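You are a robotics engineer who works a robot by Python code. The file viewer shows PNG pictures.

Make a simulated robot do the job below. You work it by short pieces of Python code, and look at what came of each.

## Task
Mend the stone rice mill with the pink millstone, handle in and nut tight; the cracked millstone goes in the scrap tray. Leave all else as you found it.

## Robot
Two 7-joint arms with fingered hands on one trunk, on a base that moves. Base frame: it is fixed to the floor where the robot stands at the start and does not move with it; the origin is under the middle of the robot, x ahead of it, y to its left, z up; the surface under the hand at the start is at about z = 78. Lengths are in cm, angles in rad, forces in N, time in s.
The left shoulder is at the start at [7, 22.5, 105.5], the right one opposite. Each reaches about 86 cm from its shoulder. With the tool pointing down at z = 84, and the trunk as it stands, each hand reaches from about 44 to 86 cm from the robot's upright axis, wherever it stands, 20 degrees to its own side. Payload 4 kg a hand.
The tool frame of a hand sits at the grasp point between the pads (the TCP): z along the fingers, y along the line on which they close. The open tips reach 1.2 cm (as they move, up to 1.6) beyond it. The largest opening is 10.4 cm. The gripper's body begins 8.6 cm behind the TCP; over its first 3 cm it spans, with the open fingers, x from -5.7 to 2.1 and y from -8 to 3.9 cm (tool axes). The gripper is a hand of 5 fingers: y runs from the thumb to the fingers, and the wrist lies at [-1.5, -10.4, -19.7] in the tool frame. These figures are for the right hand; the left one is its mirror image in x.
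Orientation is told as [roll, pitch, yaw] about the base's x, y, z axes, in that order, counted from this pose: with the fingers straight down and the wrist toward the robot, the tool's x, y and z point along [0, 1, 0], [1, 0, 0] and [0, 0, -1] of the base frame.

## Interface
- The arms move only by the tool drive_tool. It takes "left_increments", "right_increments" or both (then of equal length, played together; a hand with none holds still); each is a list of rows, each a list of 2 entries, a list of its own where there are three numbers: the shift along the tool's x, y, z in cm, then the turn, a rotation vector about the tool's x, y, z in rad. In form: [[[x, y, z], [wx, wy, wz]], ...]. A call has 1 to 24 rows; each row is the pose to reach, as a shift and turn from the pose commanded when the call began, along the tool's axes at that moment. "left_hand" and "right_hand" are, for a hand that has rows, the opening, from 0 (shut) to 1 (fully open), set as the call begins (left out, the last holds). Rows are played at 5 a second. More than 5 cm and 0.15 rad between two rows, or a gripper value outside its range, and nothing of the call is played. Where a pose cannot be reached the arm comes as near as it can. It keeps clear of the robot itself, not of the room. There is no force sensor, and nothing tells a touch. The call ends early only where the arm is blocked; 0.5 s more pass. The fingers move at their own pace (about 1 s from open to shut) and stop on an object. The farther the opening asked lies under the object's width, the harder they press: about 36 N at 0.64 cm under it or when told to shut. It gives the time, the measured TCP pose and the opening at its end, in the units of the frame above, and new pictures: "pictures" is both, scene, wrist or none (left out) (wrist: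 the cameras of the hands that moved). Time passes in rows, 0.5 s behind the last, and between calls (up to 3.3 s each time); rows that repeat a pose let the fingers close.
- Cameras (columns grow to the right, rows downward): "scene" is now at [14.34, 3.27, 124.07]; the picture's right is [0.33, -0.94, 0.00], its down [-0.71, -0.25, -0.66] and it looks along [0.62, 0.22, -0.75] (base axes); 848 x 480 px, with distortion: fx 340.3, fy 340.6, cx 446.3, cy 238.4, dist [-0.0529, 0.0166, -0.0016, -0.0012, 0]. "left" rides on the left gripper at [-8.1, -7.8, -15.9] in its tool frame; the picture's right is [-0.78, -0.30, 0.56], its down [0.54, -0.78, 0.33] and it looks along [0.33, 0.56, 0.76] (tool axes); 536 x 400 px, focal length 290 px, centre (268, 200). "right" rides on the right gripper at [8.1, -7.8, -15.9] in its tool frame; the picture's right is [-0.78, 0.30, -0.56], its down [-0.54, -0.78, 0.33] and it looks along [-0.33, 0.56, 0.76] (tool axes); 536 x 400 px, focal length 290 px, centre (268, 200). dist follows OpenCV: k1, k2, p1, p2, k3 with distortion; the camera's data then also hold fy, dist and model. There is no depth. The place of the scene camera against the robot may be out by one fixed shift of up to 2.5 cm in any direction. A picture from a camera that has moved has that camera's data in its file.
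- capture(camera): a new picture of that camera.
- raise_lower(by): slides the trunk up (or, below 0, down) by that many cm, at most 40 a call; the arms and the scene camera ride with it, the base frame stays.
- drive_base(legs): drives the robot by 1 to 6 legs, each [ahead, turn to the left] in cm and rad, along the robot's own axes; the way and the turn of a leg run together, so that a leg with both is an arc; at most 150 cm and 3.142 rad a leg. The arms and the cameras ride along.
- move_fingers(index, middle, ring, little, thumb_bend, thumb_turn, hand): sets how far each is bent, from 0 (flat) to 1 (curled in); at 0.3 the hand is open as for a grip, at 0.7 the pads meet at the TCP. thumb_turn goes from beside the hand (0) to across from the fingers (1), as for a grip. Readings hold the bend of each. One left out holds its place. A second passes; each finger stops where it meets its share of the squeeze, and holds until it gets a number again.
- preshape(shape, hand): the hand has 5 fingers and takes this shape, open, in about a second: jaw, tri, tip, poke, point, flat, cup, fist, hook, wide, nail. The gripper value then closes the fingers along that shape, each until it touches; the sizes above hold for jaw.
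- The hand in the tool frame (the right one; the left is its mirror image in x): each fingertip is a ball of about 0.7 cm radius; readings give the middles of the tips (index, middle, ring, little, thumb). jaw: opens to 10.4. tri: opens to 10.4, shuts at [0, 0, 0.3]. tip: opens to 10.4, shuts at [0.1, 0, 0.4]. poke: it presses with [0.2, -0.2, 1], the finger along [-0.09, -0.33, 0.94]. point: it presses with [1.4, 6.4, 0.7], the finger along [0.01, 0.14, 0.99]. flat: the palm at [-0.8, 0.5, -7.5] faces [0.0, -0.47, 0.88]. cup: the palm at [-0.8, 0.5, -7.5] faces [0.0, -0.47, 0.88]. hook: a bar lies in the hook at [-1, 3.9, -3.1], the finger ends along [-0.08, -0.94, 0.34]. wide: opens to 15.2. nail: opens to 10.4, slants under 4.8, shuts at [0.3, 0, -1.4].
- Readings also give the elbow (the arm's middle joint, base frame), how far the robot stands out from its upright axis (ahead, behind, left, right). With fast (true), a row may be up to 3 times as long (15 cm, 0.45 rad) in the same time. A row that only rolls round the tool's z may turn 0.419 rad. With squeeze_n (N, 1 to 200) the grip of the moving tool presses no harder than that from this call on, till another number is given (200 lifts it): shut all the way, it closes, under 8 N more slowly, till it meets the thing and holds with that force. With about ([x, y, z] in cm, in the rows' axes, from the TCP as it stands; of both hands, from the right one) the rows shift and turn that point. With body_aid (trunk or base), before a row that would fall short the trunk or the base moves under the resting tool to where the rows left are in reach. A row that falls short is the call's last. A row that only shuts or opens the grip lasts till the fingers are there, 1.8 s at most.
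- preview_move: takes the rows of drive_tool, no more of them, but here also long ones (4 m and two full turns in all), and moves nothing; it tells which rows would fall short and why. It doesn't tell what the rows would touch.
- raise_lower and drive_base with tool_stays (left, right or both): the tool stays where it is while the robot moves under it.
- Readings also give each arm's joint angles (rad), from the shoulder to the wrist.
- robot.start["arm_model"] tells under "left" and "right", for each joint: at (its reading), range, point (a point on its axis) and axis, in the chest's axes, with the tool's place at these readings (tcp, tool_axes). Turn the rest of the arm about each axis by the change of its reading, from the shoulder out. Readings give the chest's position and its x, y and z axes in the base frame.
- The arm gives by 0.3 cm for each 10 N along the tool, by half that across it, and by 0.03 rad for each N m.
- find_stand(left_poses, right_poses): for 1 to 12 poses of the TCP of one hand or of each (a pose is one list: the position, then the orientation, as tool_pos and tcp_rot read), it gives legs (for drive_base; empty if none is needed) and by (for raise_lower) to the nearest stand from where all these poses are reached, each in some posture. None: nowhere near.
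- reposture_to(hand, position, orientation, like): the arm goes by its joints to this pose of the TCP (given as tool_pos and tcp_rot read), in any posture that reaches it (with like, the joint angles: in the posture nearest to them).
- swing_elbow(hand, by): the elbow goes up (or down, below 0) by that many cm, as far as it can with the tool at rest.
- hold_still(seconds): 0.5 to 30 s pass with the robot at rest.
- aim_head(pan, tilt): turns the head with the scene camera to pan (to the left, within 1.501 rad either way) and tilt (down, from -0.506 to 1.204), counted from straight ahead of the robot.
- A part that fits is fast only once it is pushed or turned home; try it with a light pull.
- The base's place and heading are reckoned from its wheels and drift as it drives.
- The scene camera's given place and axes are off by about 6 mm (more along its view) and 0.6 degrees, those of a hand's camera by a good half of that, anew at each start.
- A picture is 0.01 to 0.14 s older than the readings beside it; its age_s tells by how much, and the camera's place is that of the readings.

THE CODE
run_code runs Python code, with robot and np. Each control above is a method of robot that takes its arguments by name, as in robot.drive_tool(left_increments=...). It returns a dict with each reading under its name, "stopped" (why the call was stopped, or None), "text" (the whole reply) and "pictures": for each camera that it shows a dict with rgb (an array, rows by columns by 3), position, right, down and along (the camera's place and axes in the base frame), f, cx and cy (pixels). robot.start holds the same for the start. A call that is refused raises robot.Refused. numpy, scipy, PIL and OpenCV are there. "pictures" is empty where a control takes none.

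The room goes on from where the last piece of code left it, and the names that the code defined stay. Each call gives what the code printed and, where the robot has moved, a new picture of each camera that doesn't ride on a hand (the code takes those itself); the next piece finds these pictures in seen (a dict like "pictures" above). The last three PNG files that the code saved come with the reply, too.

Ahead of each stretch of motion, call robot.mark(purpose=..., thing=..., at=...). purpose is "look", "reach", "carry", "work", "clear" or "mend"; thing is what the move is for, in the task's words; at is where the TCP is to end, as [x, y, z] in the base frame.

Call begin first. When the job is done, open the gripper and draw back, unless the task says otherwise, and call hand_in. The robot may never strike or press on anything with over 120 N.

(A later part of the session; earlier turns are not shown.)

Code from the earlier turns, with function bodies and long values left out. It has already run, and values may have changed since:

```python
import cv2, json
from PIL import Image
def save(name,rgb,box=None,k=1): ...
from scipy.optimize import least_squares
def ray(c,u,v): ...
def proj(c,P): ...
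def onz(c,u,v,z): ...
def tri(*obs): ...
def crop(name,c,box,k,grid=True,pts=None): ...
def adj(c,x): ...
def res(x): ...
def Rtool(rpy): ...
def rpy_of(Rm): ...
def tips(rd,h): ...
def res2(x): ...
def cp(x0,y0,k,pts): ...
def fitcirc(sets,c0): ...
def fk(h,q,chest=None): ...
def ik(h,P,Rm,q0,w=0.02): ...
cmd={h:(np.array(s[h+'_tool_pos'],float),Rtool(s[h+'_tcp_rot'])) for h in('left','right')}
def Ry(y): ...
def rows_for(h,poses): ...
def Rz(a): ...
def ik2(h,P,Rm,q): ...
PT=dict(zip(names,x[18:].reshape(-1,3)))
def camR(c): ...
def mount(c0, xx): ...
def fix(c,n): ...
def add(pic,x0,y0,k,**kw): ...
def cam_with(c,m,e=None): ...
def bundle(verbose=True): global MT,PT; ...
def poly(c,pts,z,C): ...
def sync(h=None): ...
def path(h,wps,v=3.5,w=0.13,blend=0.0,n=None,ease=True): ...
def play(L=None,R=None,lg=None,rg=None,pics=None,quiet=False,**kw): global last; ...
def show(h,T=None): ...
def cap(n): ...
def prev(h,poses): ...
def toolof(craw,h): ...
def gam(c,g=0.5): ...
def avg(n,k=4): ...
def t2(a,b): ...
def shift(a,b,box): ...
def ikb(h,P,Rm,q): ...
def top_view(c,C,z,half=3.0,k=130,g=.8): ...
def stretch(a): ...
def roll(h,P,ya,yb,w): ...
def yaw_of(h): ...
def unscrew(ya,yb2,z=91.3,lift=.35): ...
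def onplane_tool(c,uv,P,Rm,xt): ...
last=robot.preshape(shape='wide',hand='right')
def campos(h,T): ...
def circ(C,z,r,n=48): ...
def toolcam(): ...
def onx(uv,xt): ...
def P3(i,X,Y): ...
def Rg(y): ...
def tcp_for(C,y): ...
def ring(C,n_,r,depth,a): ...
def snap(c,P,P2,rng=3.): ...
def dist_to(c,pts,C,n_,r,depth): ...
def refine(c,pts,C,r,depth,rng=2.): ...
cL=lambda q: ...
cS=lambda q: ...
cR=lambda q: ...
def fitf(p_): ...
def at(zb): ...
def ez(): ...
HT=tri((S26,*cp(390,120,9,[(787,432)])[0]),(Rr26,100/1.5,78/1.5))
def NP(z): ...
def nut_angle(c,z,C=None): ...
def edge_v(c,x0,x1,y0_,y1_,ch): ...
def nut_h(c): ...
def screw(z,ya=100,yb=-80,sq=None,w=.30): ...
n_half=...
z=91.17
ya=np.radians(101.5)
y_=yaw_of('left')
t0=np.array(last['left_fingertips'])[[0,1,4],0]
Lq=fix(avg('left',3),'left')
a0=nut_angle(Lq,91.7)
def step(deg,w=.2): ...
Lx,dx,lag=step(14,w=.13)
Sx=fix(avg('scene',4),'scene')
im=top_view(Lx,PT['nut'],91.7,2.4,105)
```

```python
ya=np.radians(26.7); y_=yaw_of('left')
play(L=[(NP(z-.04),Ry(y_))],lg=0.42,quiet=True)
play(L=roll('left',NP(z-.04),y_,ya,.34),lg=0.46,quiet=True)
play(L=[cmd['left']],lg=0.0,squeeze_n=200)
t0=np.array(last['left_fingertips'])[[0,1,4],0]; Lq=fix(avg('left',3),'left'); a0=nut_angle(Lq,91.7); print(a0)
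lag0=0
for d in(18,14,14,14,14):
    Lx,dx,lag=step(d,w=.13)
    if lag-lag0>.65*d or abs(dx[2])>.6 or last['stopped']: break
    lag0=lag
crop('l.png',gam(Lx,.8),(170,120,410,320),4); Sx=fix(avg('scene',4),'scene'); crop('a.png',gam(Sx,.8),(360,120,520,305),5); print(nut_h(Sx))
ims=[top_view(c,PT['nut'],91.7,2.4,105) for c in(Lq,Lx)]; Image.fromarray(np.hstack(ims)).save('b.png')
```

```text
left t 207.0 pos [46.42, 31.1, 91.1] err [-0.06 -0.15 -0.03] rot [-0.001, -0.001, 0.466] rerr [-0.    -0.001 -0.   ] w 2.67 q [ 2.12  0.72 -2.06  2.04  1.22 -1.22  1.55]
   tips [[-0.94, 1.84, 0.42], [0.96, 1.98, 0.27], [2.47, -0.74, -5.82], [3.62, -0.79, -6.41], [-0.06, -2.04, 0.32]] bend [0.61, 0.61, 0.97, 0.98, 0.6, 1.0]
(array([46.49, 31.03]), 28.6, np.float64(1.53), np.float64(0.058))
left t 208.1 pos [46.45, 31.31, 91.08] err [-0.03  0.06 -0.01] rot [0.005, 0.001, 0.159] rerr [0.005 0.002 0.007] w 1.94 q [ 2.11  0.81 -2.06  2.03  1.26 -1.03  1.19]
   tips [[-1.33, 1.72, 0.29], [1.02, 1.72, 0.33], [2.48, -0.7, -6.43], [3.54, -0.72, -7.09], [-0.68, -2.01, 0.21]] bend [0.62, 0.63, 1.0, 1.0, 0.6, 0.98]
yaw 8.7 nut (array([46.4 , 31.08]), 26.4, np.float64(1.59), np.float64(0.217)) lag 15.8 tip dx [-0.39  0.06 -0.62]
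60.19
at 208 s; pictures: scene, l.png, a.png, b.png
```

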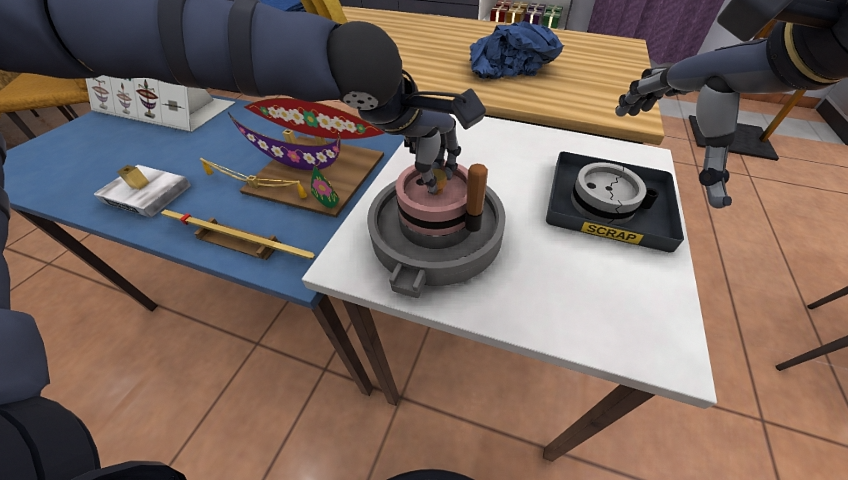

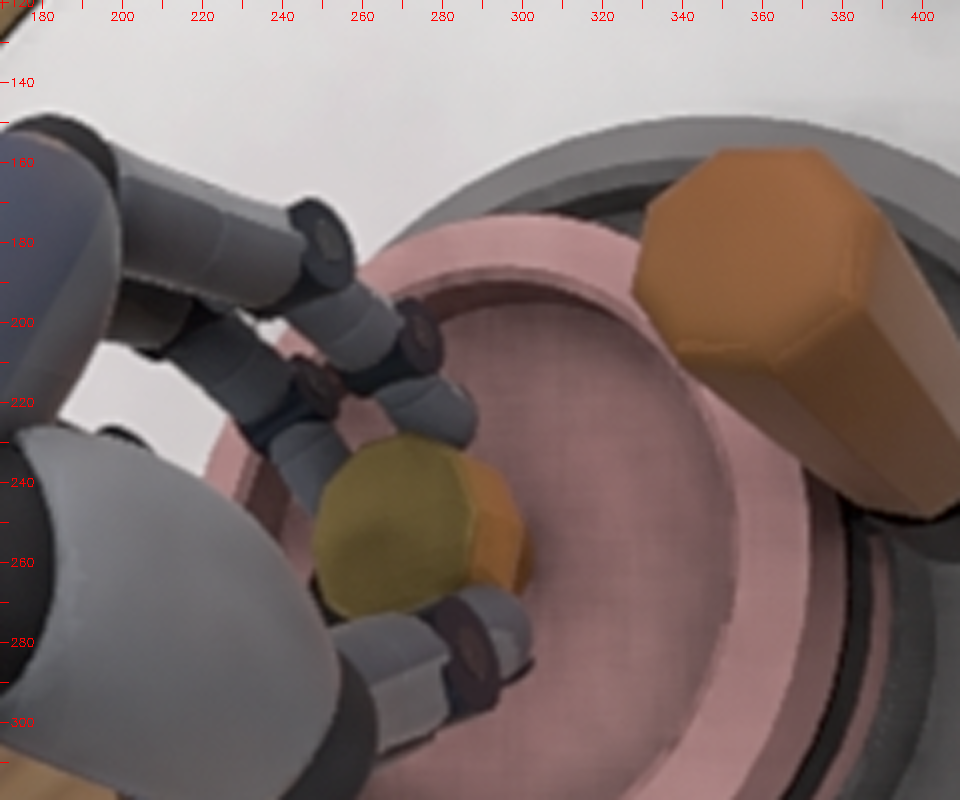

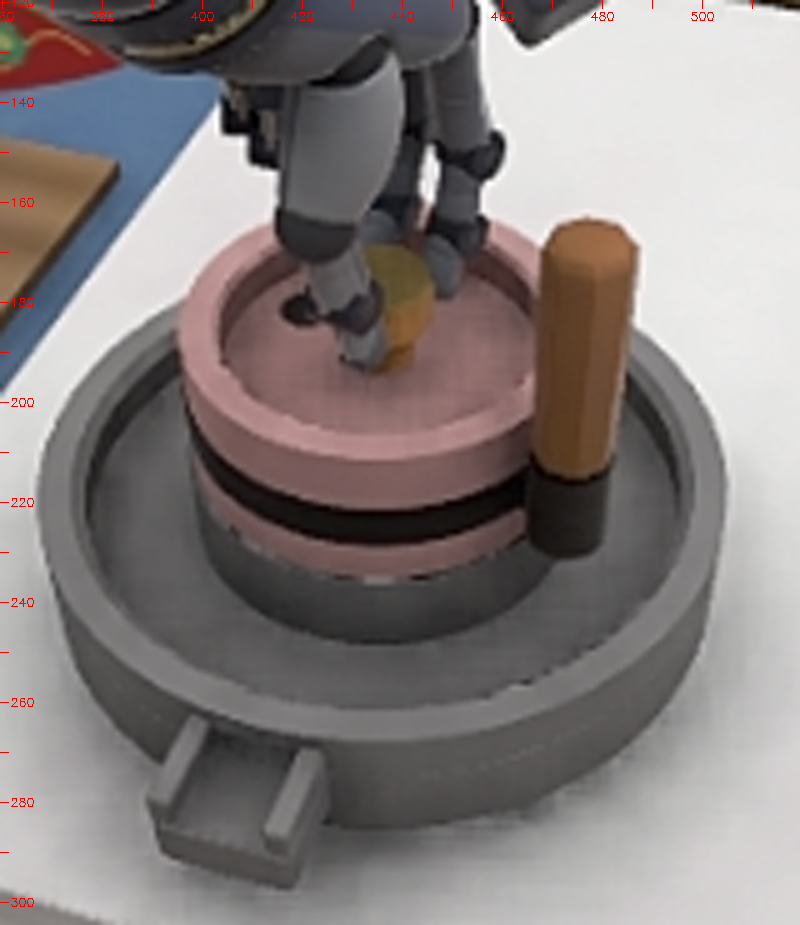

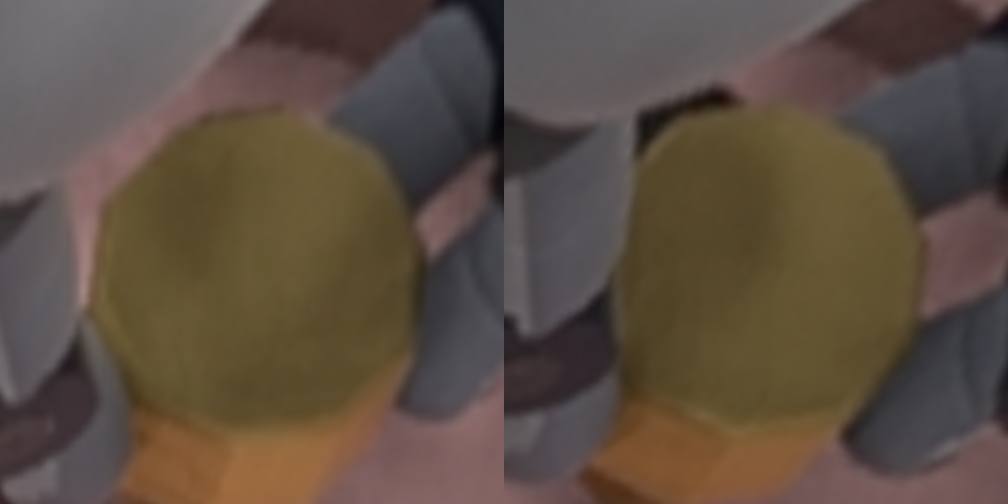

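```python
Lprev=Lx
Lx,dx,lag=step(12,w=.11)
crop('l.png',gam(Lx,.8),(170,120,410,320),4); Sx=fix(avg('scene',4),'scene'); crop('a.png',gam(Sx,.8),(360,120,520,305),5); print(nut_h(Sx))
ims=[top_view(c,PT['nut'],91.7,2.4,105) for c in(Lq,Lprev,Lx)]; Image.fromarray(np.hstack(ims)).save('b.png')
```

```text
left t 209.1 pos [46.55, 31.39, 91.2] err [0.07 0.14 0.11] rot [0.001, 0.001, -0.047] rerr [0.001 0.001 0.011] w 2.02 q [ 2.09  0.86 -2.04  2.01  1.34 -0.92  0.91]
   tips [[-0.97, 1.94, 0.35], [1.14, 1.65, 0.29], [2.5, -0.42, -6.6], [3.65, -0.58, -7.09], [-0.68, -2.01, 0.21]] bend [0.61, 0.63, 1.0, 1.0, 0.6, 0.98]
yaw -3.3 nut (array([46.52, 31.13]), 20.8, np.float64(1.55), np.float64(0.204)) lag 22.2 tip dx [-0.03  0.18 -0.62]
60.17
at 209 s; pictures: scene, l.png, a.png, b.png
```

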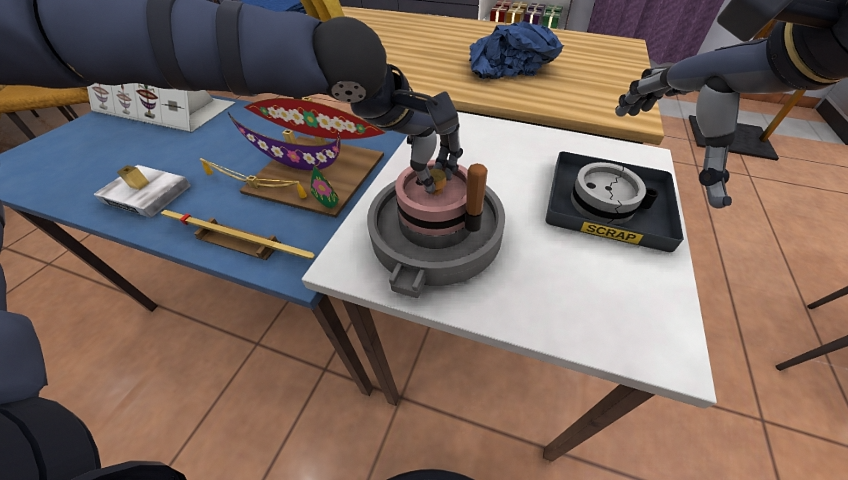

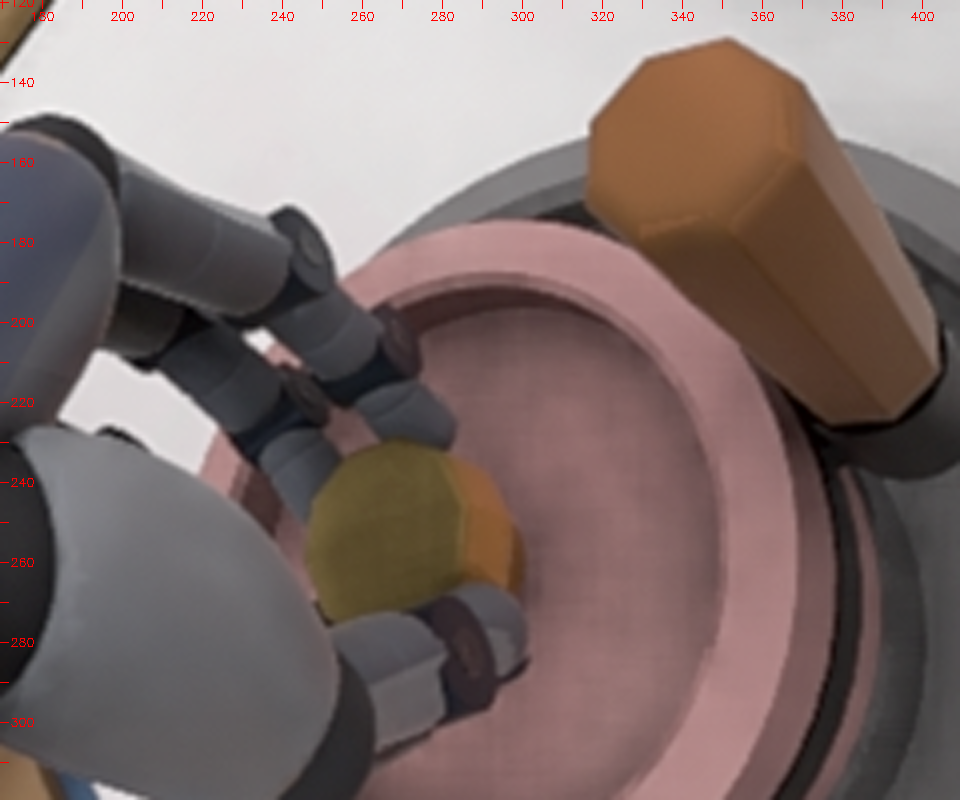

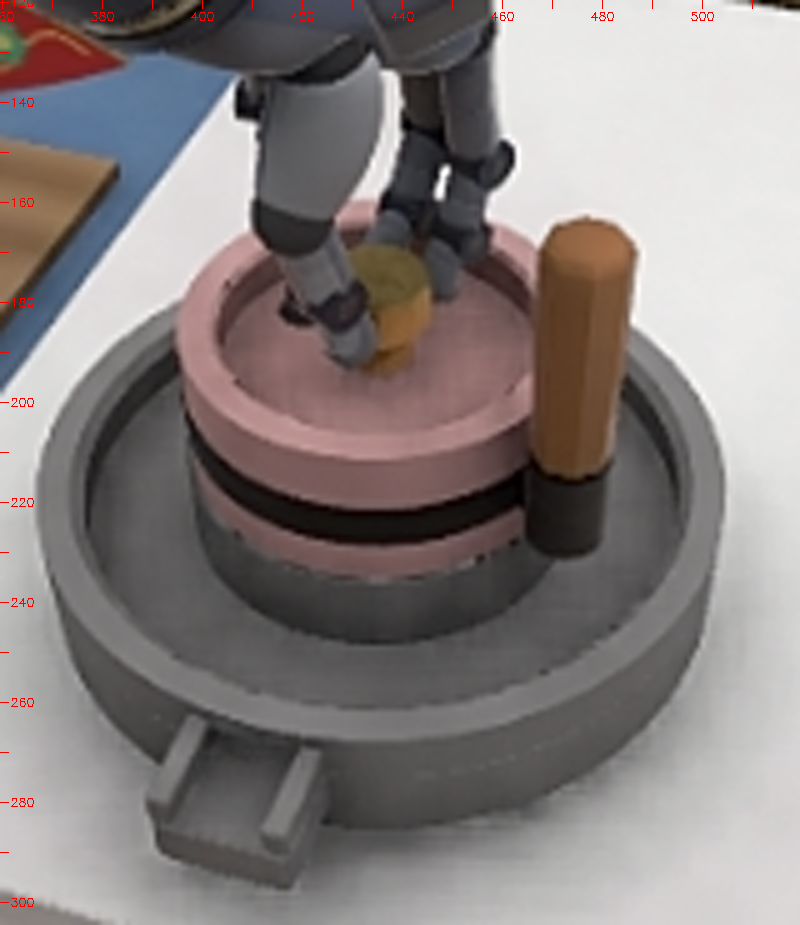

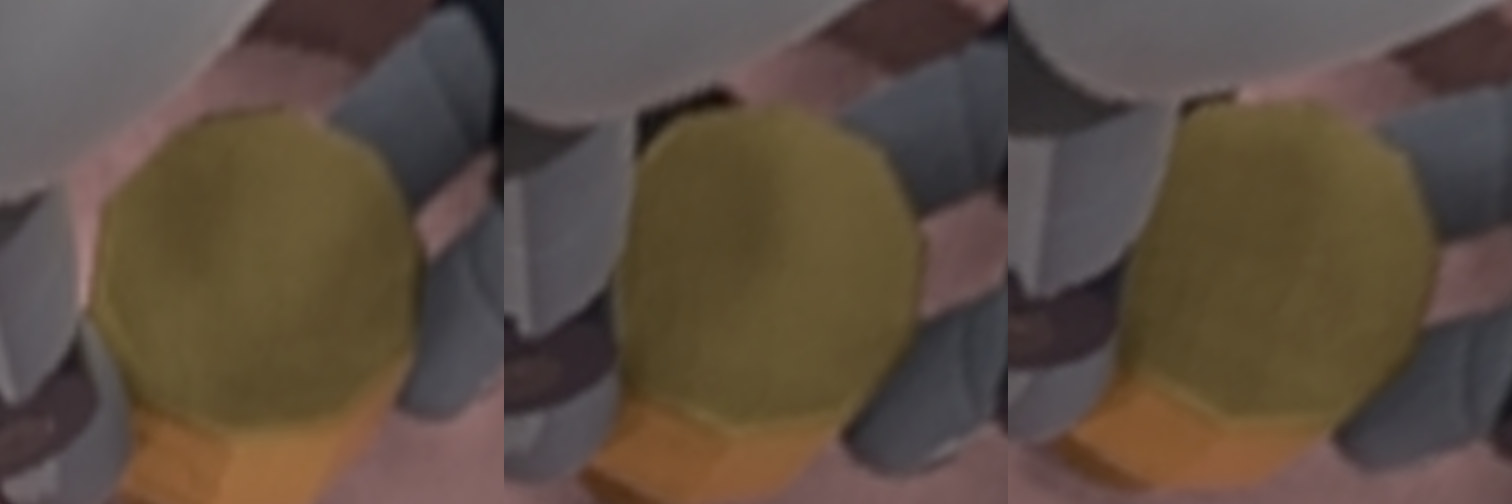

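```python
angs=[20.8]; Ls=[Lx]
for i in range(4):
    Lx,dx,lag=step(12,w=.11); a=nut_angle(Lx,91.7)[1]; adv=(angs[-1]-a+9)%36-9; angs.append(a); Ls.append(Lx); print('advance',adv)
    if adv<2.5 or abs(dx[2])>1.0 or last['stopped']: break
crop('l.png',gam(Lx,.8),(170,120,410,320),4); Sx=fix(avg('scene',4),'scene'); crop('a.png',gam(Sx,.8),(360,120,520,305),5); print(nut_h(Sx))
ims=[top_view(c,PT['nut'],91.7,2.2,80) for c in Ls]; Image.fromarray(np.hstack(ims)).save('b.png')
```

```text
left t 210.0 pos [46.55, 31.34, 91.21] err [0.07 0.09 0.12] rot [0.002, -0.002, -0.25] rerr [ 0.001 -0.002  0.017] w 2.01 q [ 2.09  0.89 -2.04  1.96  1.5  -0.83  0.58]
   tips [[-0.83, 1.83, 0.47], [1.34, 1.71, 0.24], [2.5, -0.42, -6.6], [3.65, -0.58, -7.09], [-0.87, -1.76, 0.21]] bend [0.61, 0.64, 1.0, 1.0, 0.61, 0.98]
yaw -15.3 nut (array([46.56, 31.03]), 21.6, np.float64(1.53), np.float64(0.188)) lag -1.0 tip dx [ 0.11  0.38 -0.81]
advance -0.8000000000000007
60.5
at 210 s; pictures: scene, l.png, a.png, b.png
```

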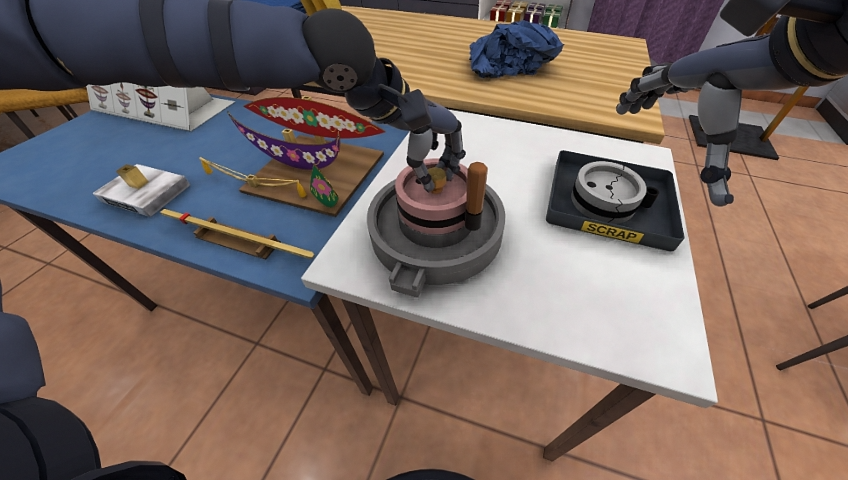

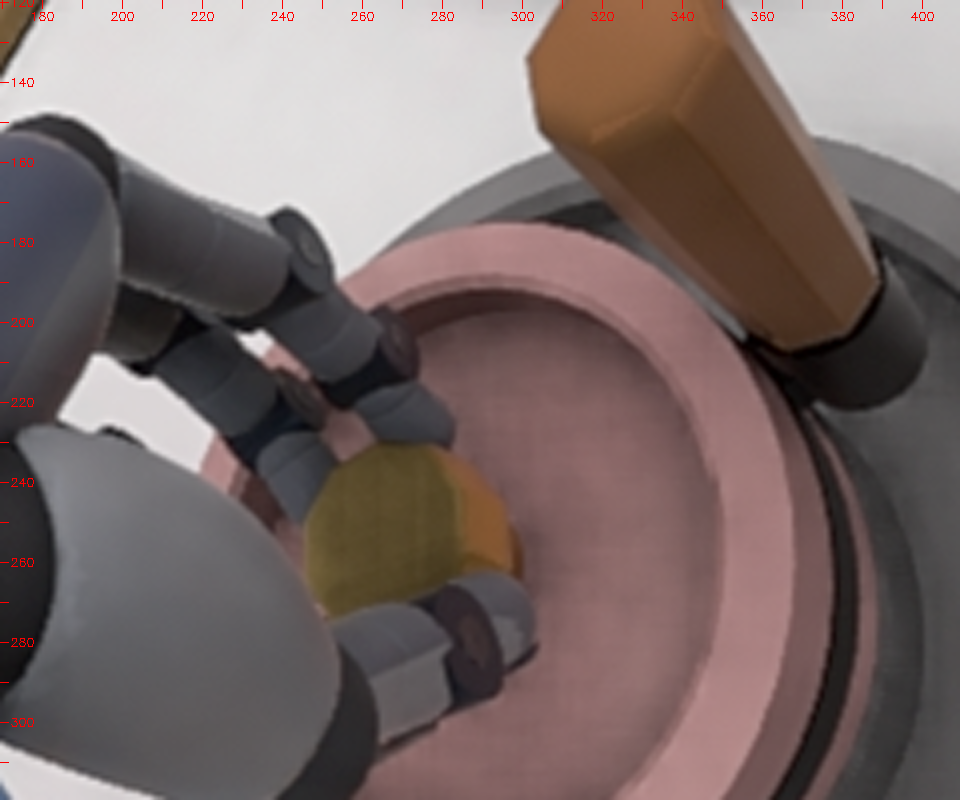

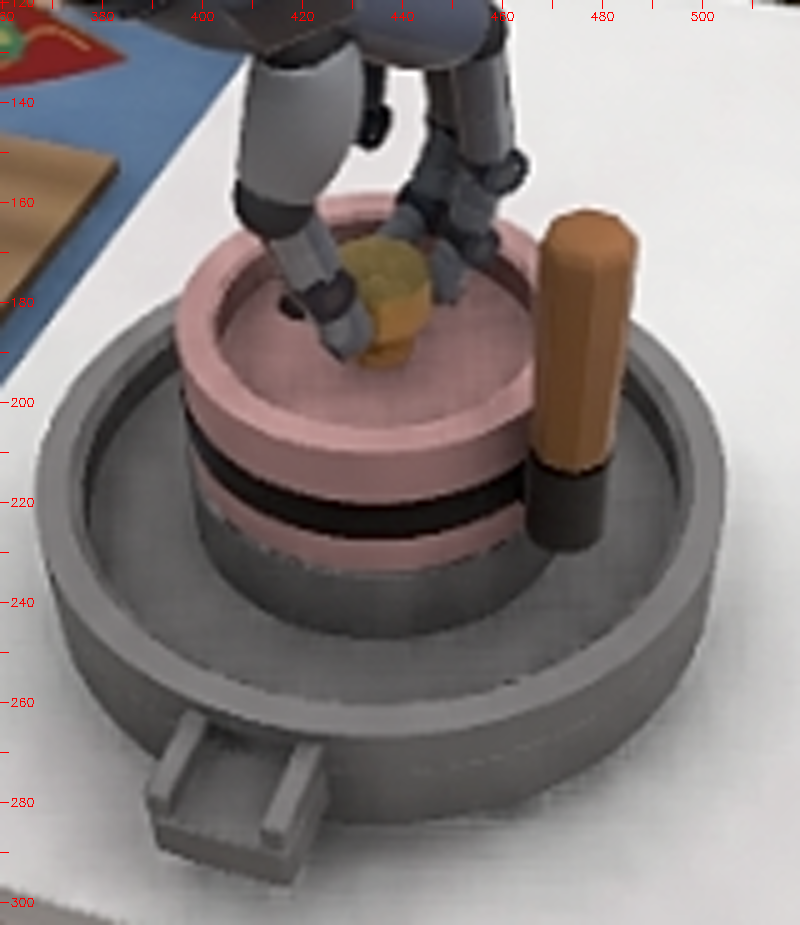

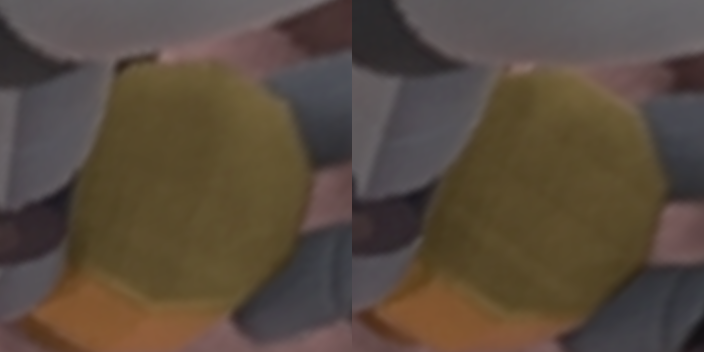

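```python
Pv=np.array([onz(Ls[0],*uv,96.8)[:2] for uv in cp(170,120,4,[(728,38),(803,82),(587,195),(592,122),(645,60)])])
def f(q):
    out=[]
    for P in Pv:
        d=P-q[:2]; a=np.arctan2(d[1],d[0])-q[2]; k=np.round(a/(np.pi/4)); v=q[:2]+1.27*np.array([np.cos(q[2]+k*np.pi/4),np.sin(q[2]+k*np.pi/4)]); out+=list(P-v)
    return out
b=min((least_squares(f,[45.5,23.65,a]) for a in(0,.26,.52)),key=lambda s_:s_.cost); print(b.x[:2].round(2),'flat normal',np.degrees(b.x[2]+np.pi/8)%45,b.cost)
hy=np.degrees(b.x[2]+np.pi/8)%45; hy=hy-45 if hy>10 else hy; hy=np.radians(hy); HC=(b.x[:2]+HT[0][:2])/2; print(HC,np.degrees(hy))
robot.mark(purpose='clear',thing='nut',at=[46.3,29,100.5])
y_=yaw_of('left')
play(L=[(NP(91.15),Ry(y_+.03))],lg=0.48,quiet=True)
Lt=fix(avg('left',3),'left'); print('nut after release',nut_angle(Lt,91.7))
robot.mark(purpose='reach',thing='handle',at=[float(HC[0]),float(HC[1]),94.9])
play(L=path('left',[(NP(98.6),Ry(y_)),([46.2,28.5,100.3],Ry((y_+hy)/2)),([HC[0],HC[1],99.6],Ry(hy))],v=2.6,blend=.4))
last=robot.preshape(shape='tip',hand='left'); show('left')
L30raw=avg('left',3);L30=fix(L30raw,'left'); tp=tips(last,'left')
pts=np.vstack([[[HC[0],HC[1],96.95]],tp]); crop('l.png',gam(L30,.8),(190,140,430,380),4,pts=proj(L30,pts))
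S30=fix(avg('scene',4),'scene'); crop('a.png',gam(S30,.8),(390,90,530,250),6,pts=proj(S30,pts))
```

```text
[45.58 23.58] flat normal 13.532684080039687 0.011700055152313746
[45.55473246 23.61662455] -31.467315919960317
nut after release (array([46.49, 31.23]), 21.7, np.float64(1.59), np.float64(0.161))
left t 212.8 pos [45.48, 23.6, 99.64] err [-0.07 -0.02  0.04] rot [0.003, 0.002, -0.544] rerr [0.004 0.    0.005] w 4.95 q [ 2.16  0.77 -1.87  1.9   1.84 -0.94  0.28]
   tips [[-0.89, 3.21, 0.41], [0.93, 3.22, 0.32], [2.48, -0.67, -5.66], [3.61, -0.81, -6.23], [-0.08, -3.3, 0.37]] bend [0.51, 0.51, 0.95, 0.96, 0.5, 1.0]
left t 213.8 pos [45.52, 23.62, 99.64] err [-0.03  0.    0.04] rot [0.001, 0.001, -0.554] rerr [ 0.001  0.    -0.005] w 8.9 q [ 2.15  0.77 -1.86  1.9   1.84 -0.94  0.26]
   tips [[-0.11, 5.76, 0.2], [0.8, -0.25, -4.22], [2.48, -0.67, -5.66], [3.61, -0.81, -6.23], [0.03, -5.94, 0.09]] bend [0.32, 0.9, 0.95, 0.96, 0.36, 0.98]
at 218 s; pictures: scene, l.png, a.png
```

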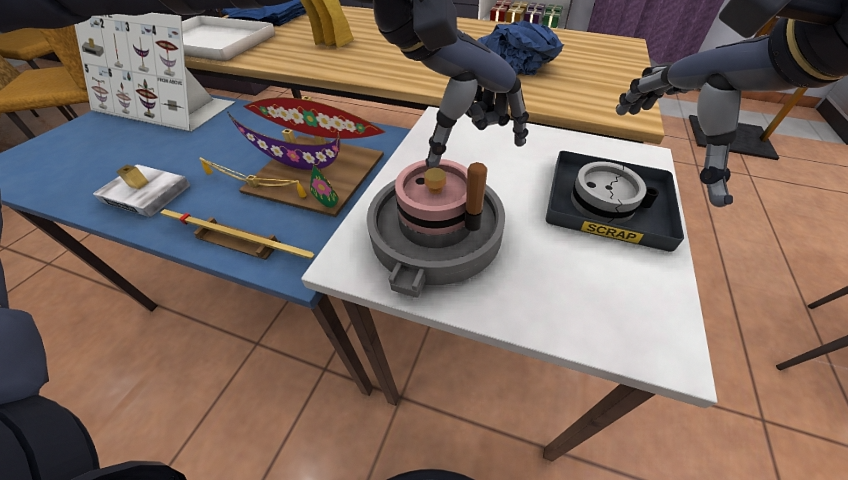

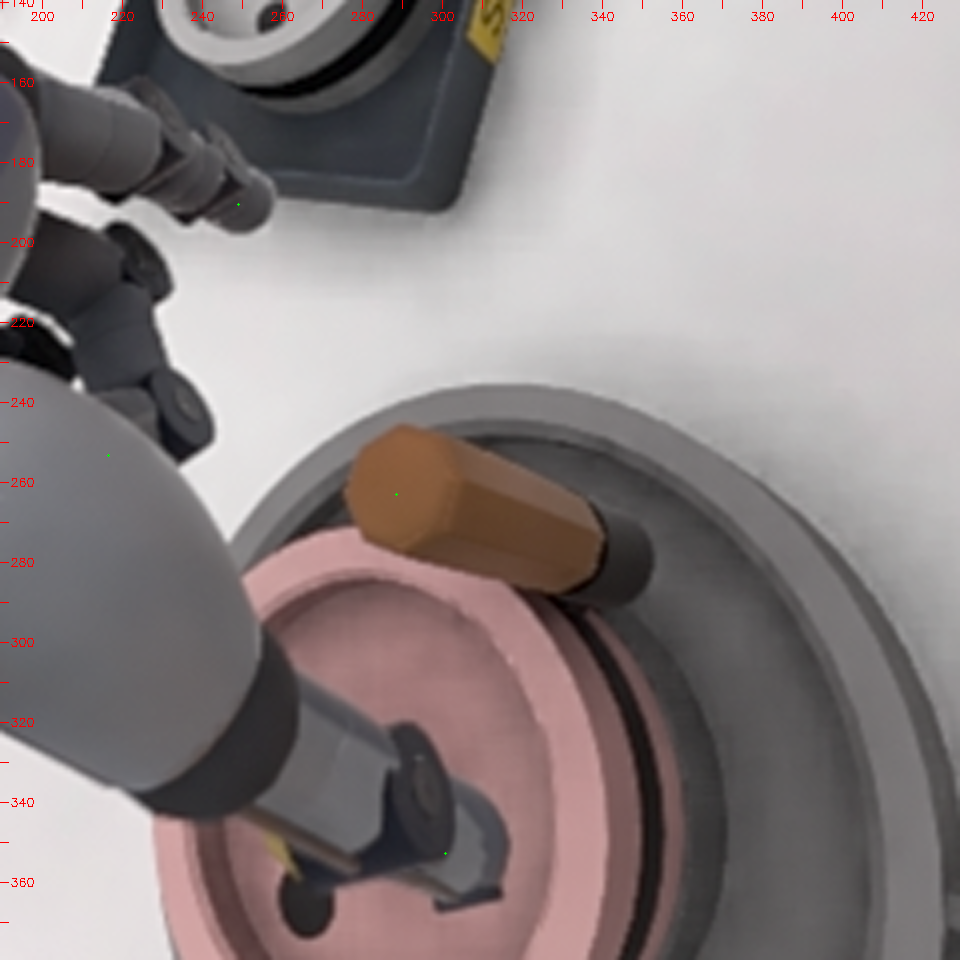

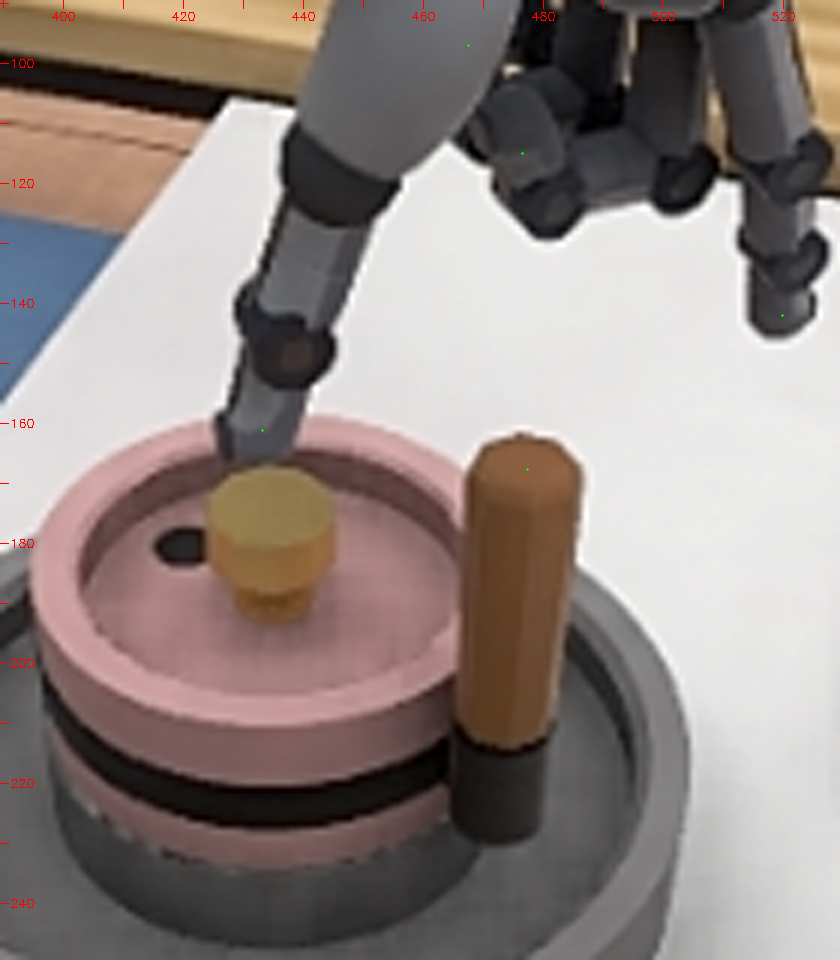

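```python
Pc,Rc_=cmd['left']
print('mid DIP bottom',onplane_tool(S30,cp(390,90,6,[(548,238)])[0],Pc,Rc_,0.8),'PIP bottom',onplane_tool(S30,cp(390,90,6,[(678,214)])[0],Pc,Rc_,0.9))
HT2=tri((L30,*cp(190,140,4,[(403,489)])[0]),(S30,*cp(390,90,6,[(524,467)])[0])); print(HT2, onz(L30,*cp(190,140,4,[(403,489)])[0],96.95))
HC=onz(L30,*cp(190,140,4,[(403,489)])[0],96.95)[:2]
Hz=95.85; HP=lambda z_:np.array([HC[0],HC[1],z_])
play(L=path('left',[(HP(Hz),Ry(hy))],v=1.3),lg=0.45)
play(L=[cmd['left']],lg=0.0,squeeze_n=28)
L31=fix(avg('left',4),'left');S31=fix(avg('scene',6),'scene');R31=fix(avg('right',4),'right')
crop('l.png',gam(L31,.8),(200,170,400,330),5); crop('a.png',gam(S31,.8),(410,110,530,250),7); crop('r.png',gam(R31,.8),(0,0,170,150),6)
```

```text
mid DIP bottom [ 0.8   0.45 -2.3 ] PIP bottom [ 0.9   3.47 -2.12]
(array([45.24, 23.46, 97.3 ]), [0.07, 0.07]) [45.49139429 23.46809311 96.95      ]
left t 221.0 pos [45.51, 23.41, 95.86] err [ 0.02 -0.06  0.01] rot [-0.001, 0.001, -0.554] rerr [-0.     0.001 -0.005] w 4.96 q [ 2.1   0.78 -1.9   1.95  1.75 -0.87  0.31]
   tips [[-0.08, 3.1, 0.39], [0.84, -0.33, -4.69], [2.48, -0.67, -5.66], [3.61, -0.81, -6.23], [-0.02, -3.31, 0.24]] bend [0.51, 0.93, 0.95, 0.96, 0.51, 1.0]
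left t 222.9 pos [45.52, 23.41, 95.87] err [ 0.03 -0.06  0.02] rot [0.001, 0.001, -0.554] rerr [ 0.001  0.    -0.005] w 1.7 q [ 2.1   0.78 -1.9   1.95  1.74 -0.87  0.31]
   tips [[-0.11, 1.51, 0.39], [0.92, -0.27, -5.24], [2.46, -0.64, -6.13], [3.65, -0.76, -6.65], [-0.07, -1.8, 0.34]] bend [0.64, 0.97, 0.99, 1.0, 0.61, 1.0]
at 223 s; pictures: scene, l.png, a.png, r.png
```

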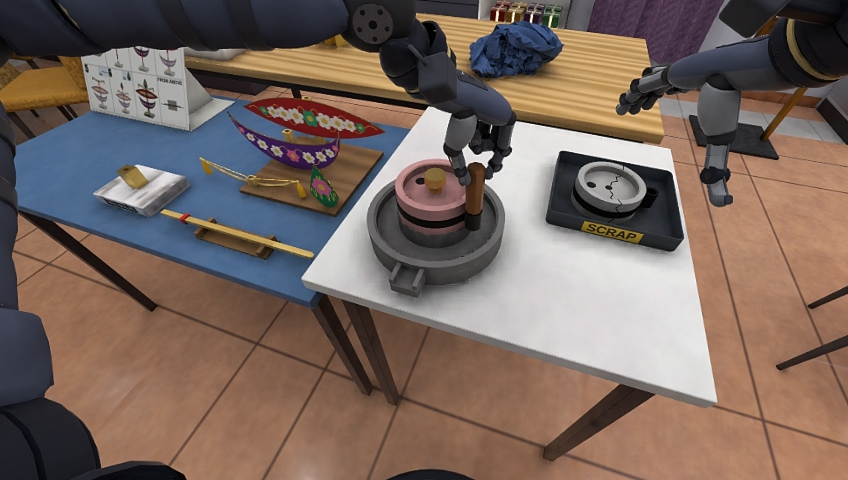

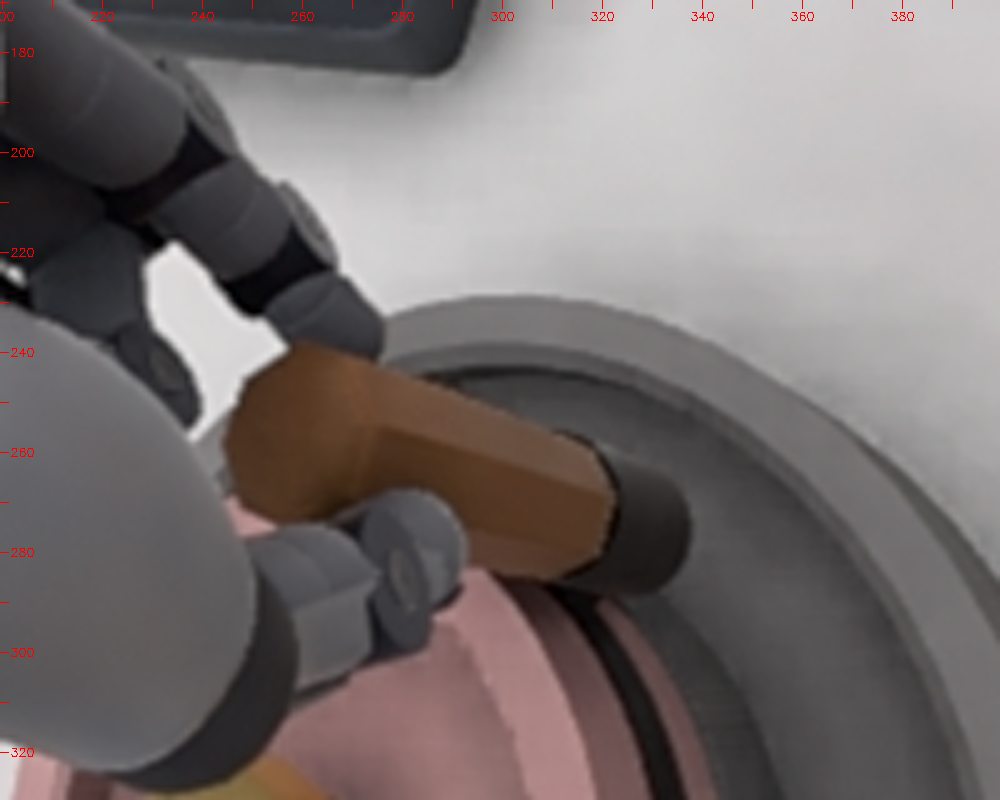

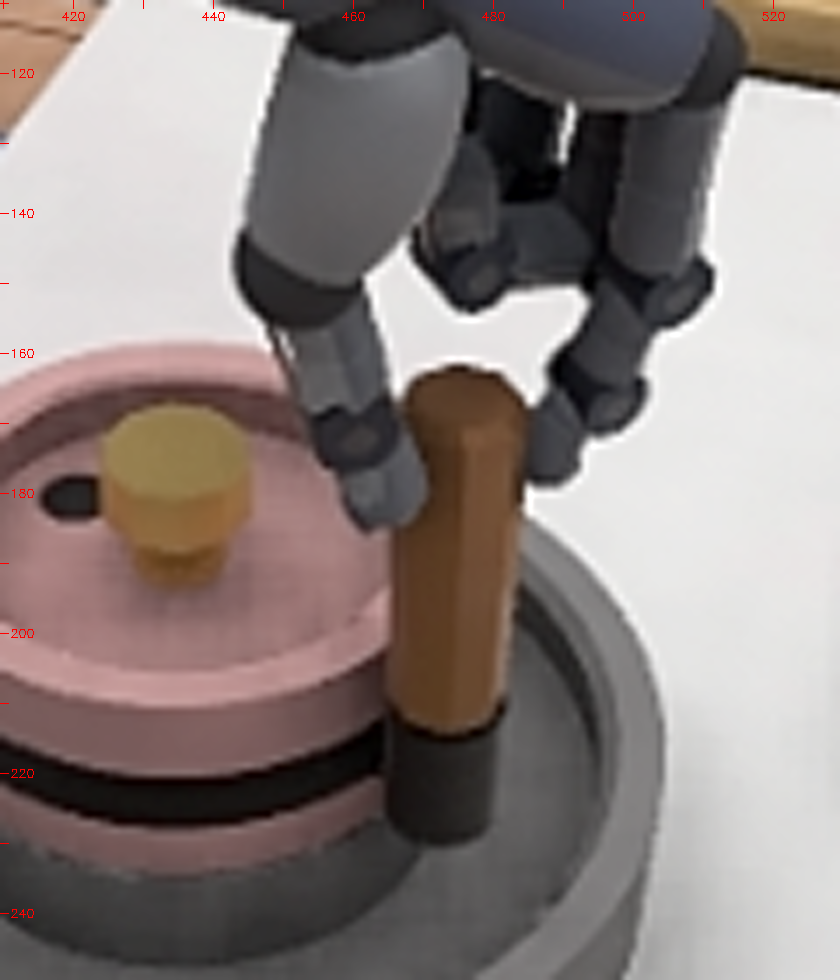

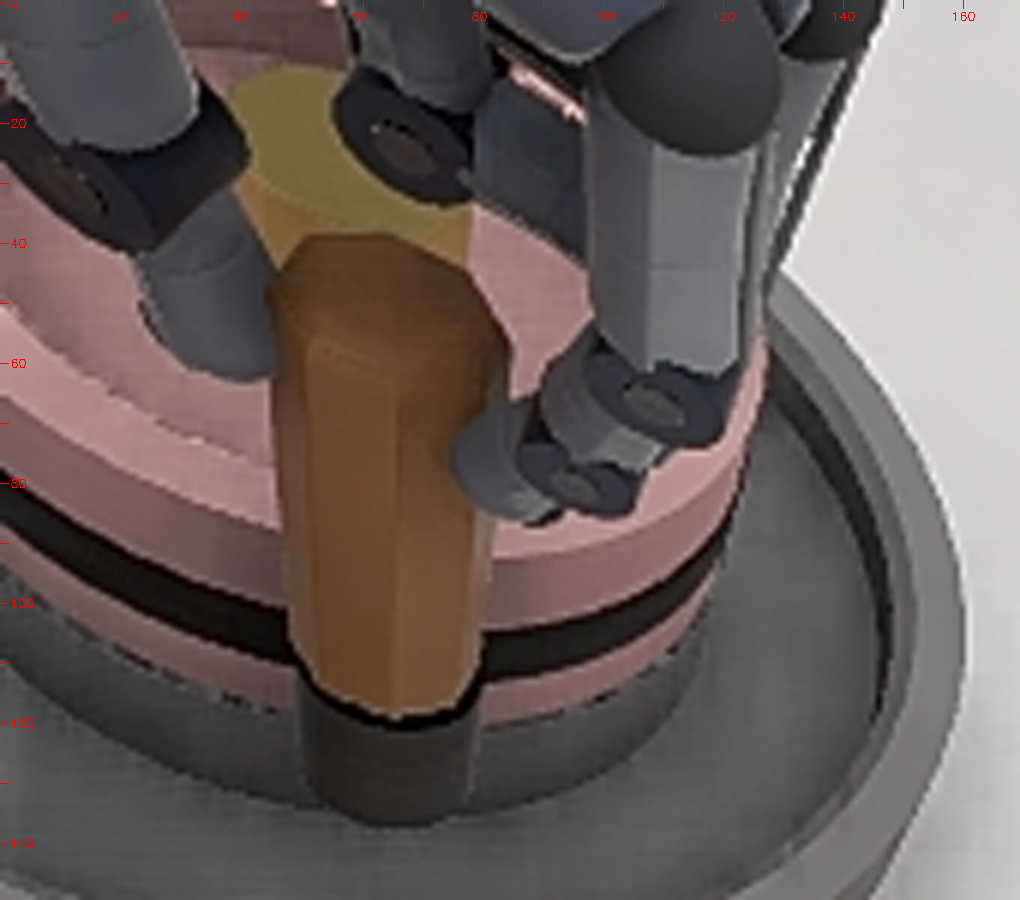

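```python
robot.mark(purpose='work',thing='handle',at=HP(Hz).tolist())
def hgap(c):
    a=edge_v(c,63,69,112,123,lambda im:im[...,0]-im[...,2]); b=edge_v(c,63,69,132,142,lambda im:im.sum(2)); return round(a,2),round(b,2),round(b-a,2)
print('rest',hgap(R31))
play(L=[(HP(Hz-.4),Ry(hy)),(HP(Hz-.8),Ry(hy))])
R32=fix(avg('right',4),'right'); print('pressed',hgap(R32))
play(L=[(HP(Hz-.3),Ry(hy)),(HP(Hz+.05),Ry(hy)),(HP(Hz+.25),Ry(hy))])
L33=fix(avg('left',4),'left');S33=fix(avg('scene',6),'scene');R33=fix(avg('right',4),'right'); print('pulled',hgap(R33))
crop('l.png',gam(L33,.8),(200,170,400,330),5); crop('a.png',gam(S33,.8),(410,110,530,250),7)
Image.fromarray(np.hstack([cv2.resize(np.asarray(gam(c,.7)['rgb'])[25:145,35:100],None,fx=7,fy=7,interpolation=cv2.INTER_CUBIC) for c in(R31,R32,R33)])).save('r.png')
```

```text
rest (np.float64(118.87), np.float64(137.54), np.float64(18.67))
left t 223.7 pos [45.51, 23.28, 95.73] err [ 0.02 -0.19  0.68] rot [0.005, -0.006, -0.552] rerr [ 0.001 -0.008 -0.003] w 1.73 q [ 2.1   0.78 -1.92  1.95  1.74 -0.85  0.32]
   tips [[-0.02, 1.52, 0.39], [0.89, -0.27, -5.96], [2.5, -0.61, -6.49], [3.67, -0.6, -7.05], [-0.05, -1.72, 0.21]] bend [0.63, 1.0, 1.0, 1.0, 0.61, 1.0]
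pressed (np.float64(118.99), np.float64(137.51), np.float64(18.52))
left t 224.6 pos [45.49, 23.41, 96.05] err [-0.   -0.06 -0.05] rot [0.003, 0.001, -0.554] rerr [ 0.003 -0.001 -0.005] w 1.67 q [ 2.11  0.78 -1.91  1.95  1.75 -0.87  0.31]
   tips [[-0.02, 1.52, 0.39], [0.89, -0.27, -5.96], [2.49, -0.52, -6.42], [3.73, -0.51, -7.07], [-0.05, -1.81, 0.26]] bend [0.63, 1.0, 1.0, 1.0, 0.61, 1.0]
pulled (np.float64(118.3), np.float64(137.56), np.float64(19.26))
at 225 s; pictures: scene, l.png, a.png, r.png
```

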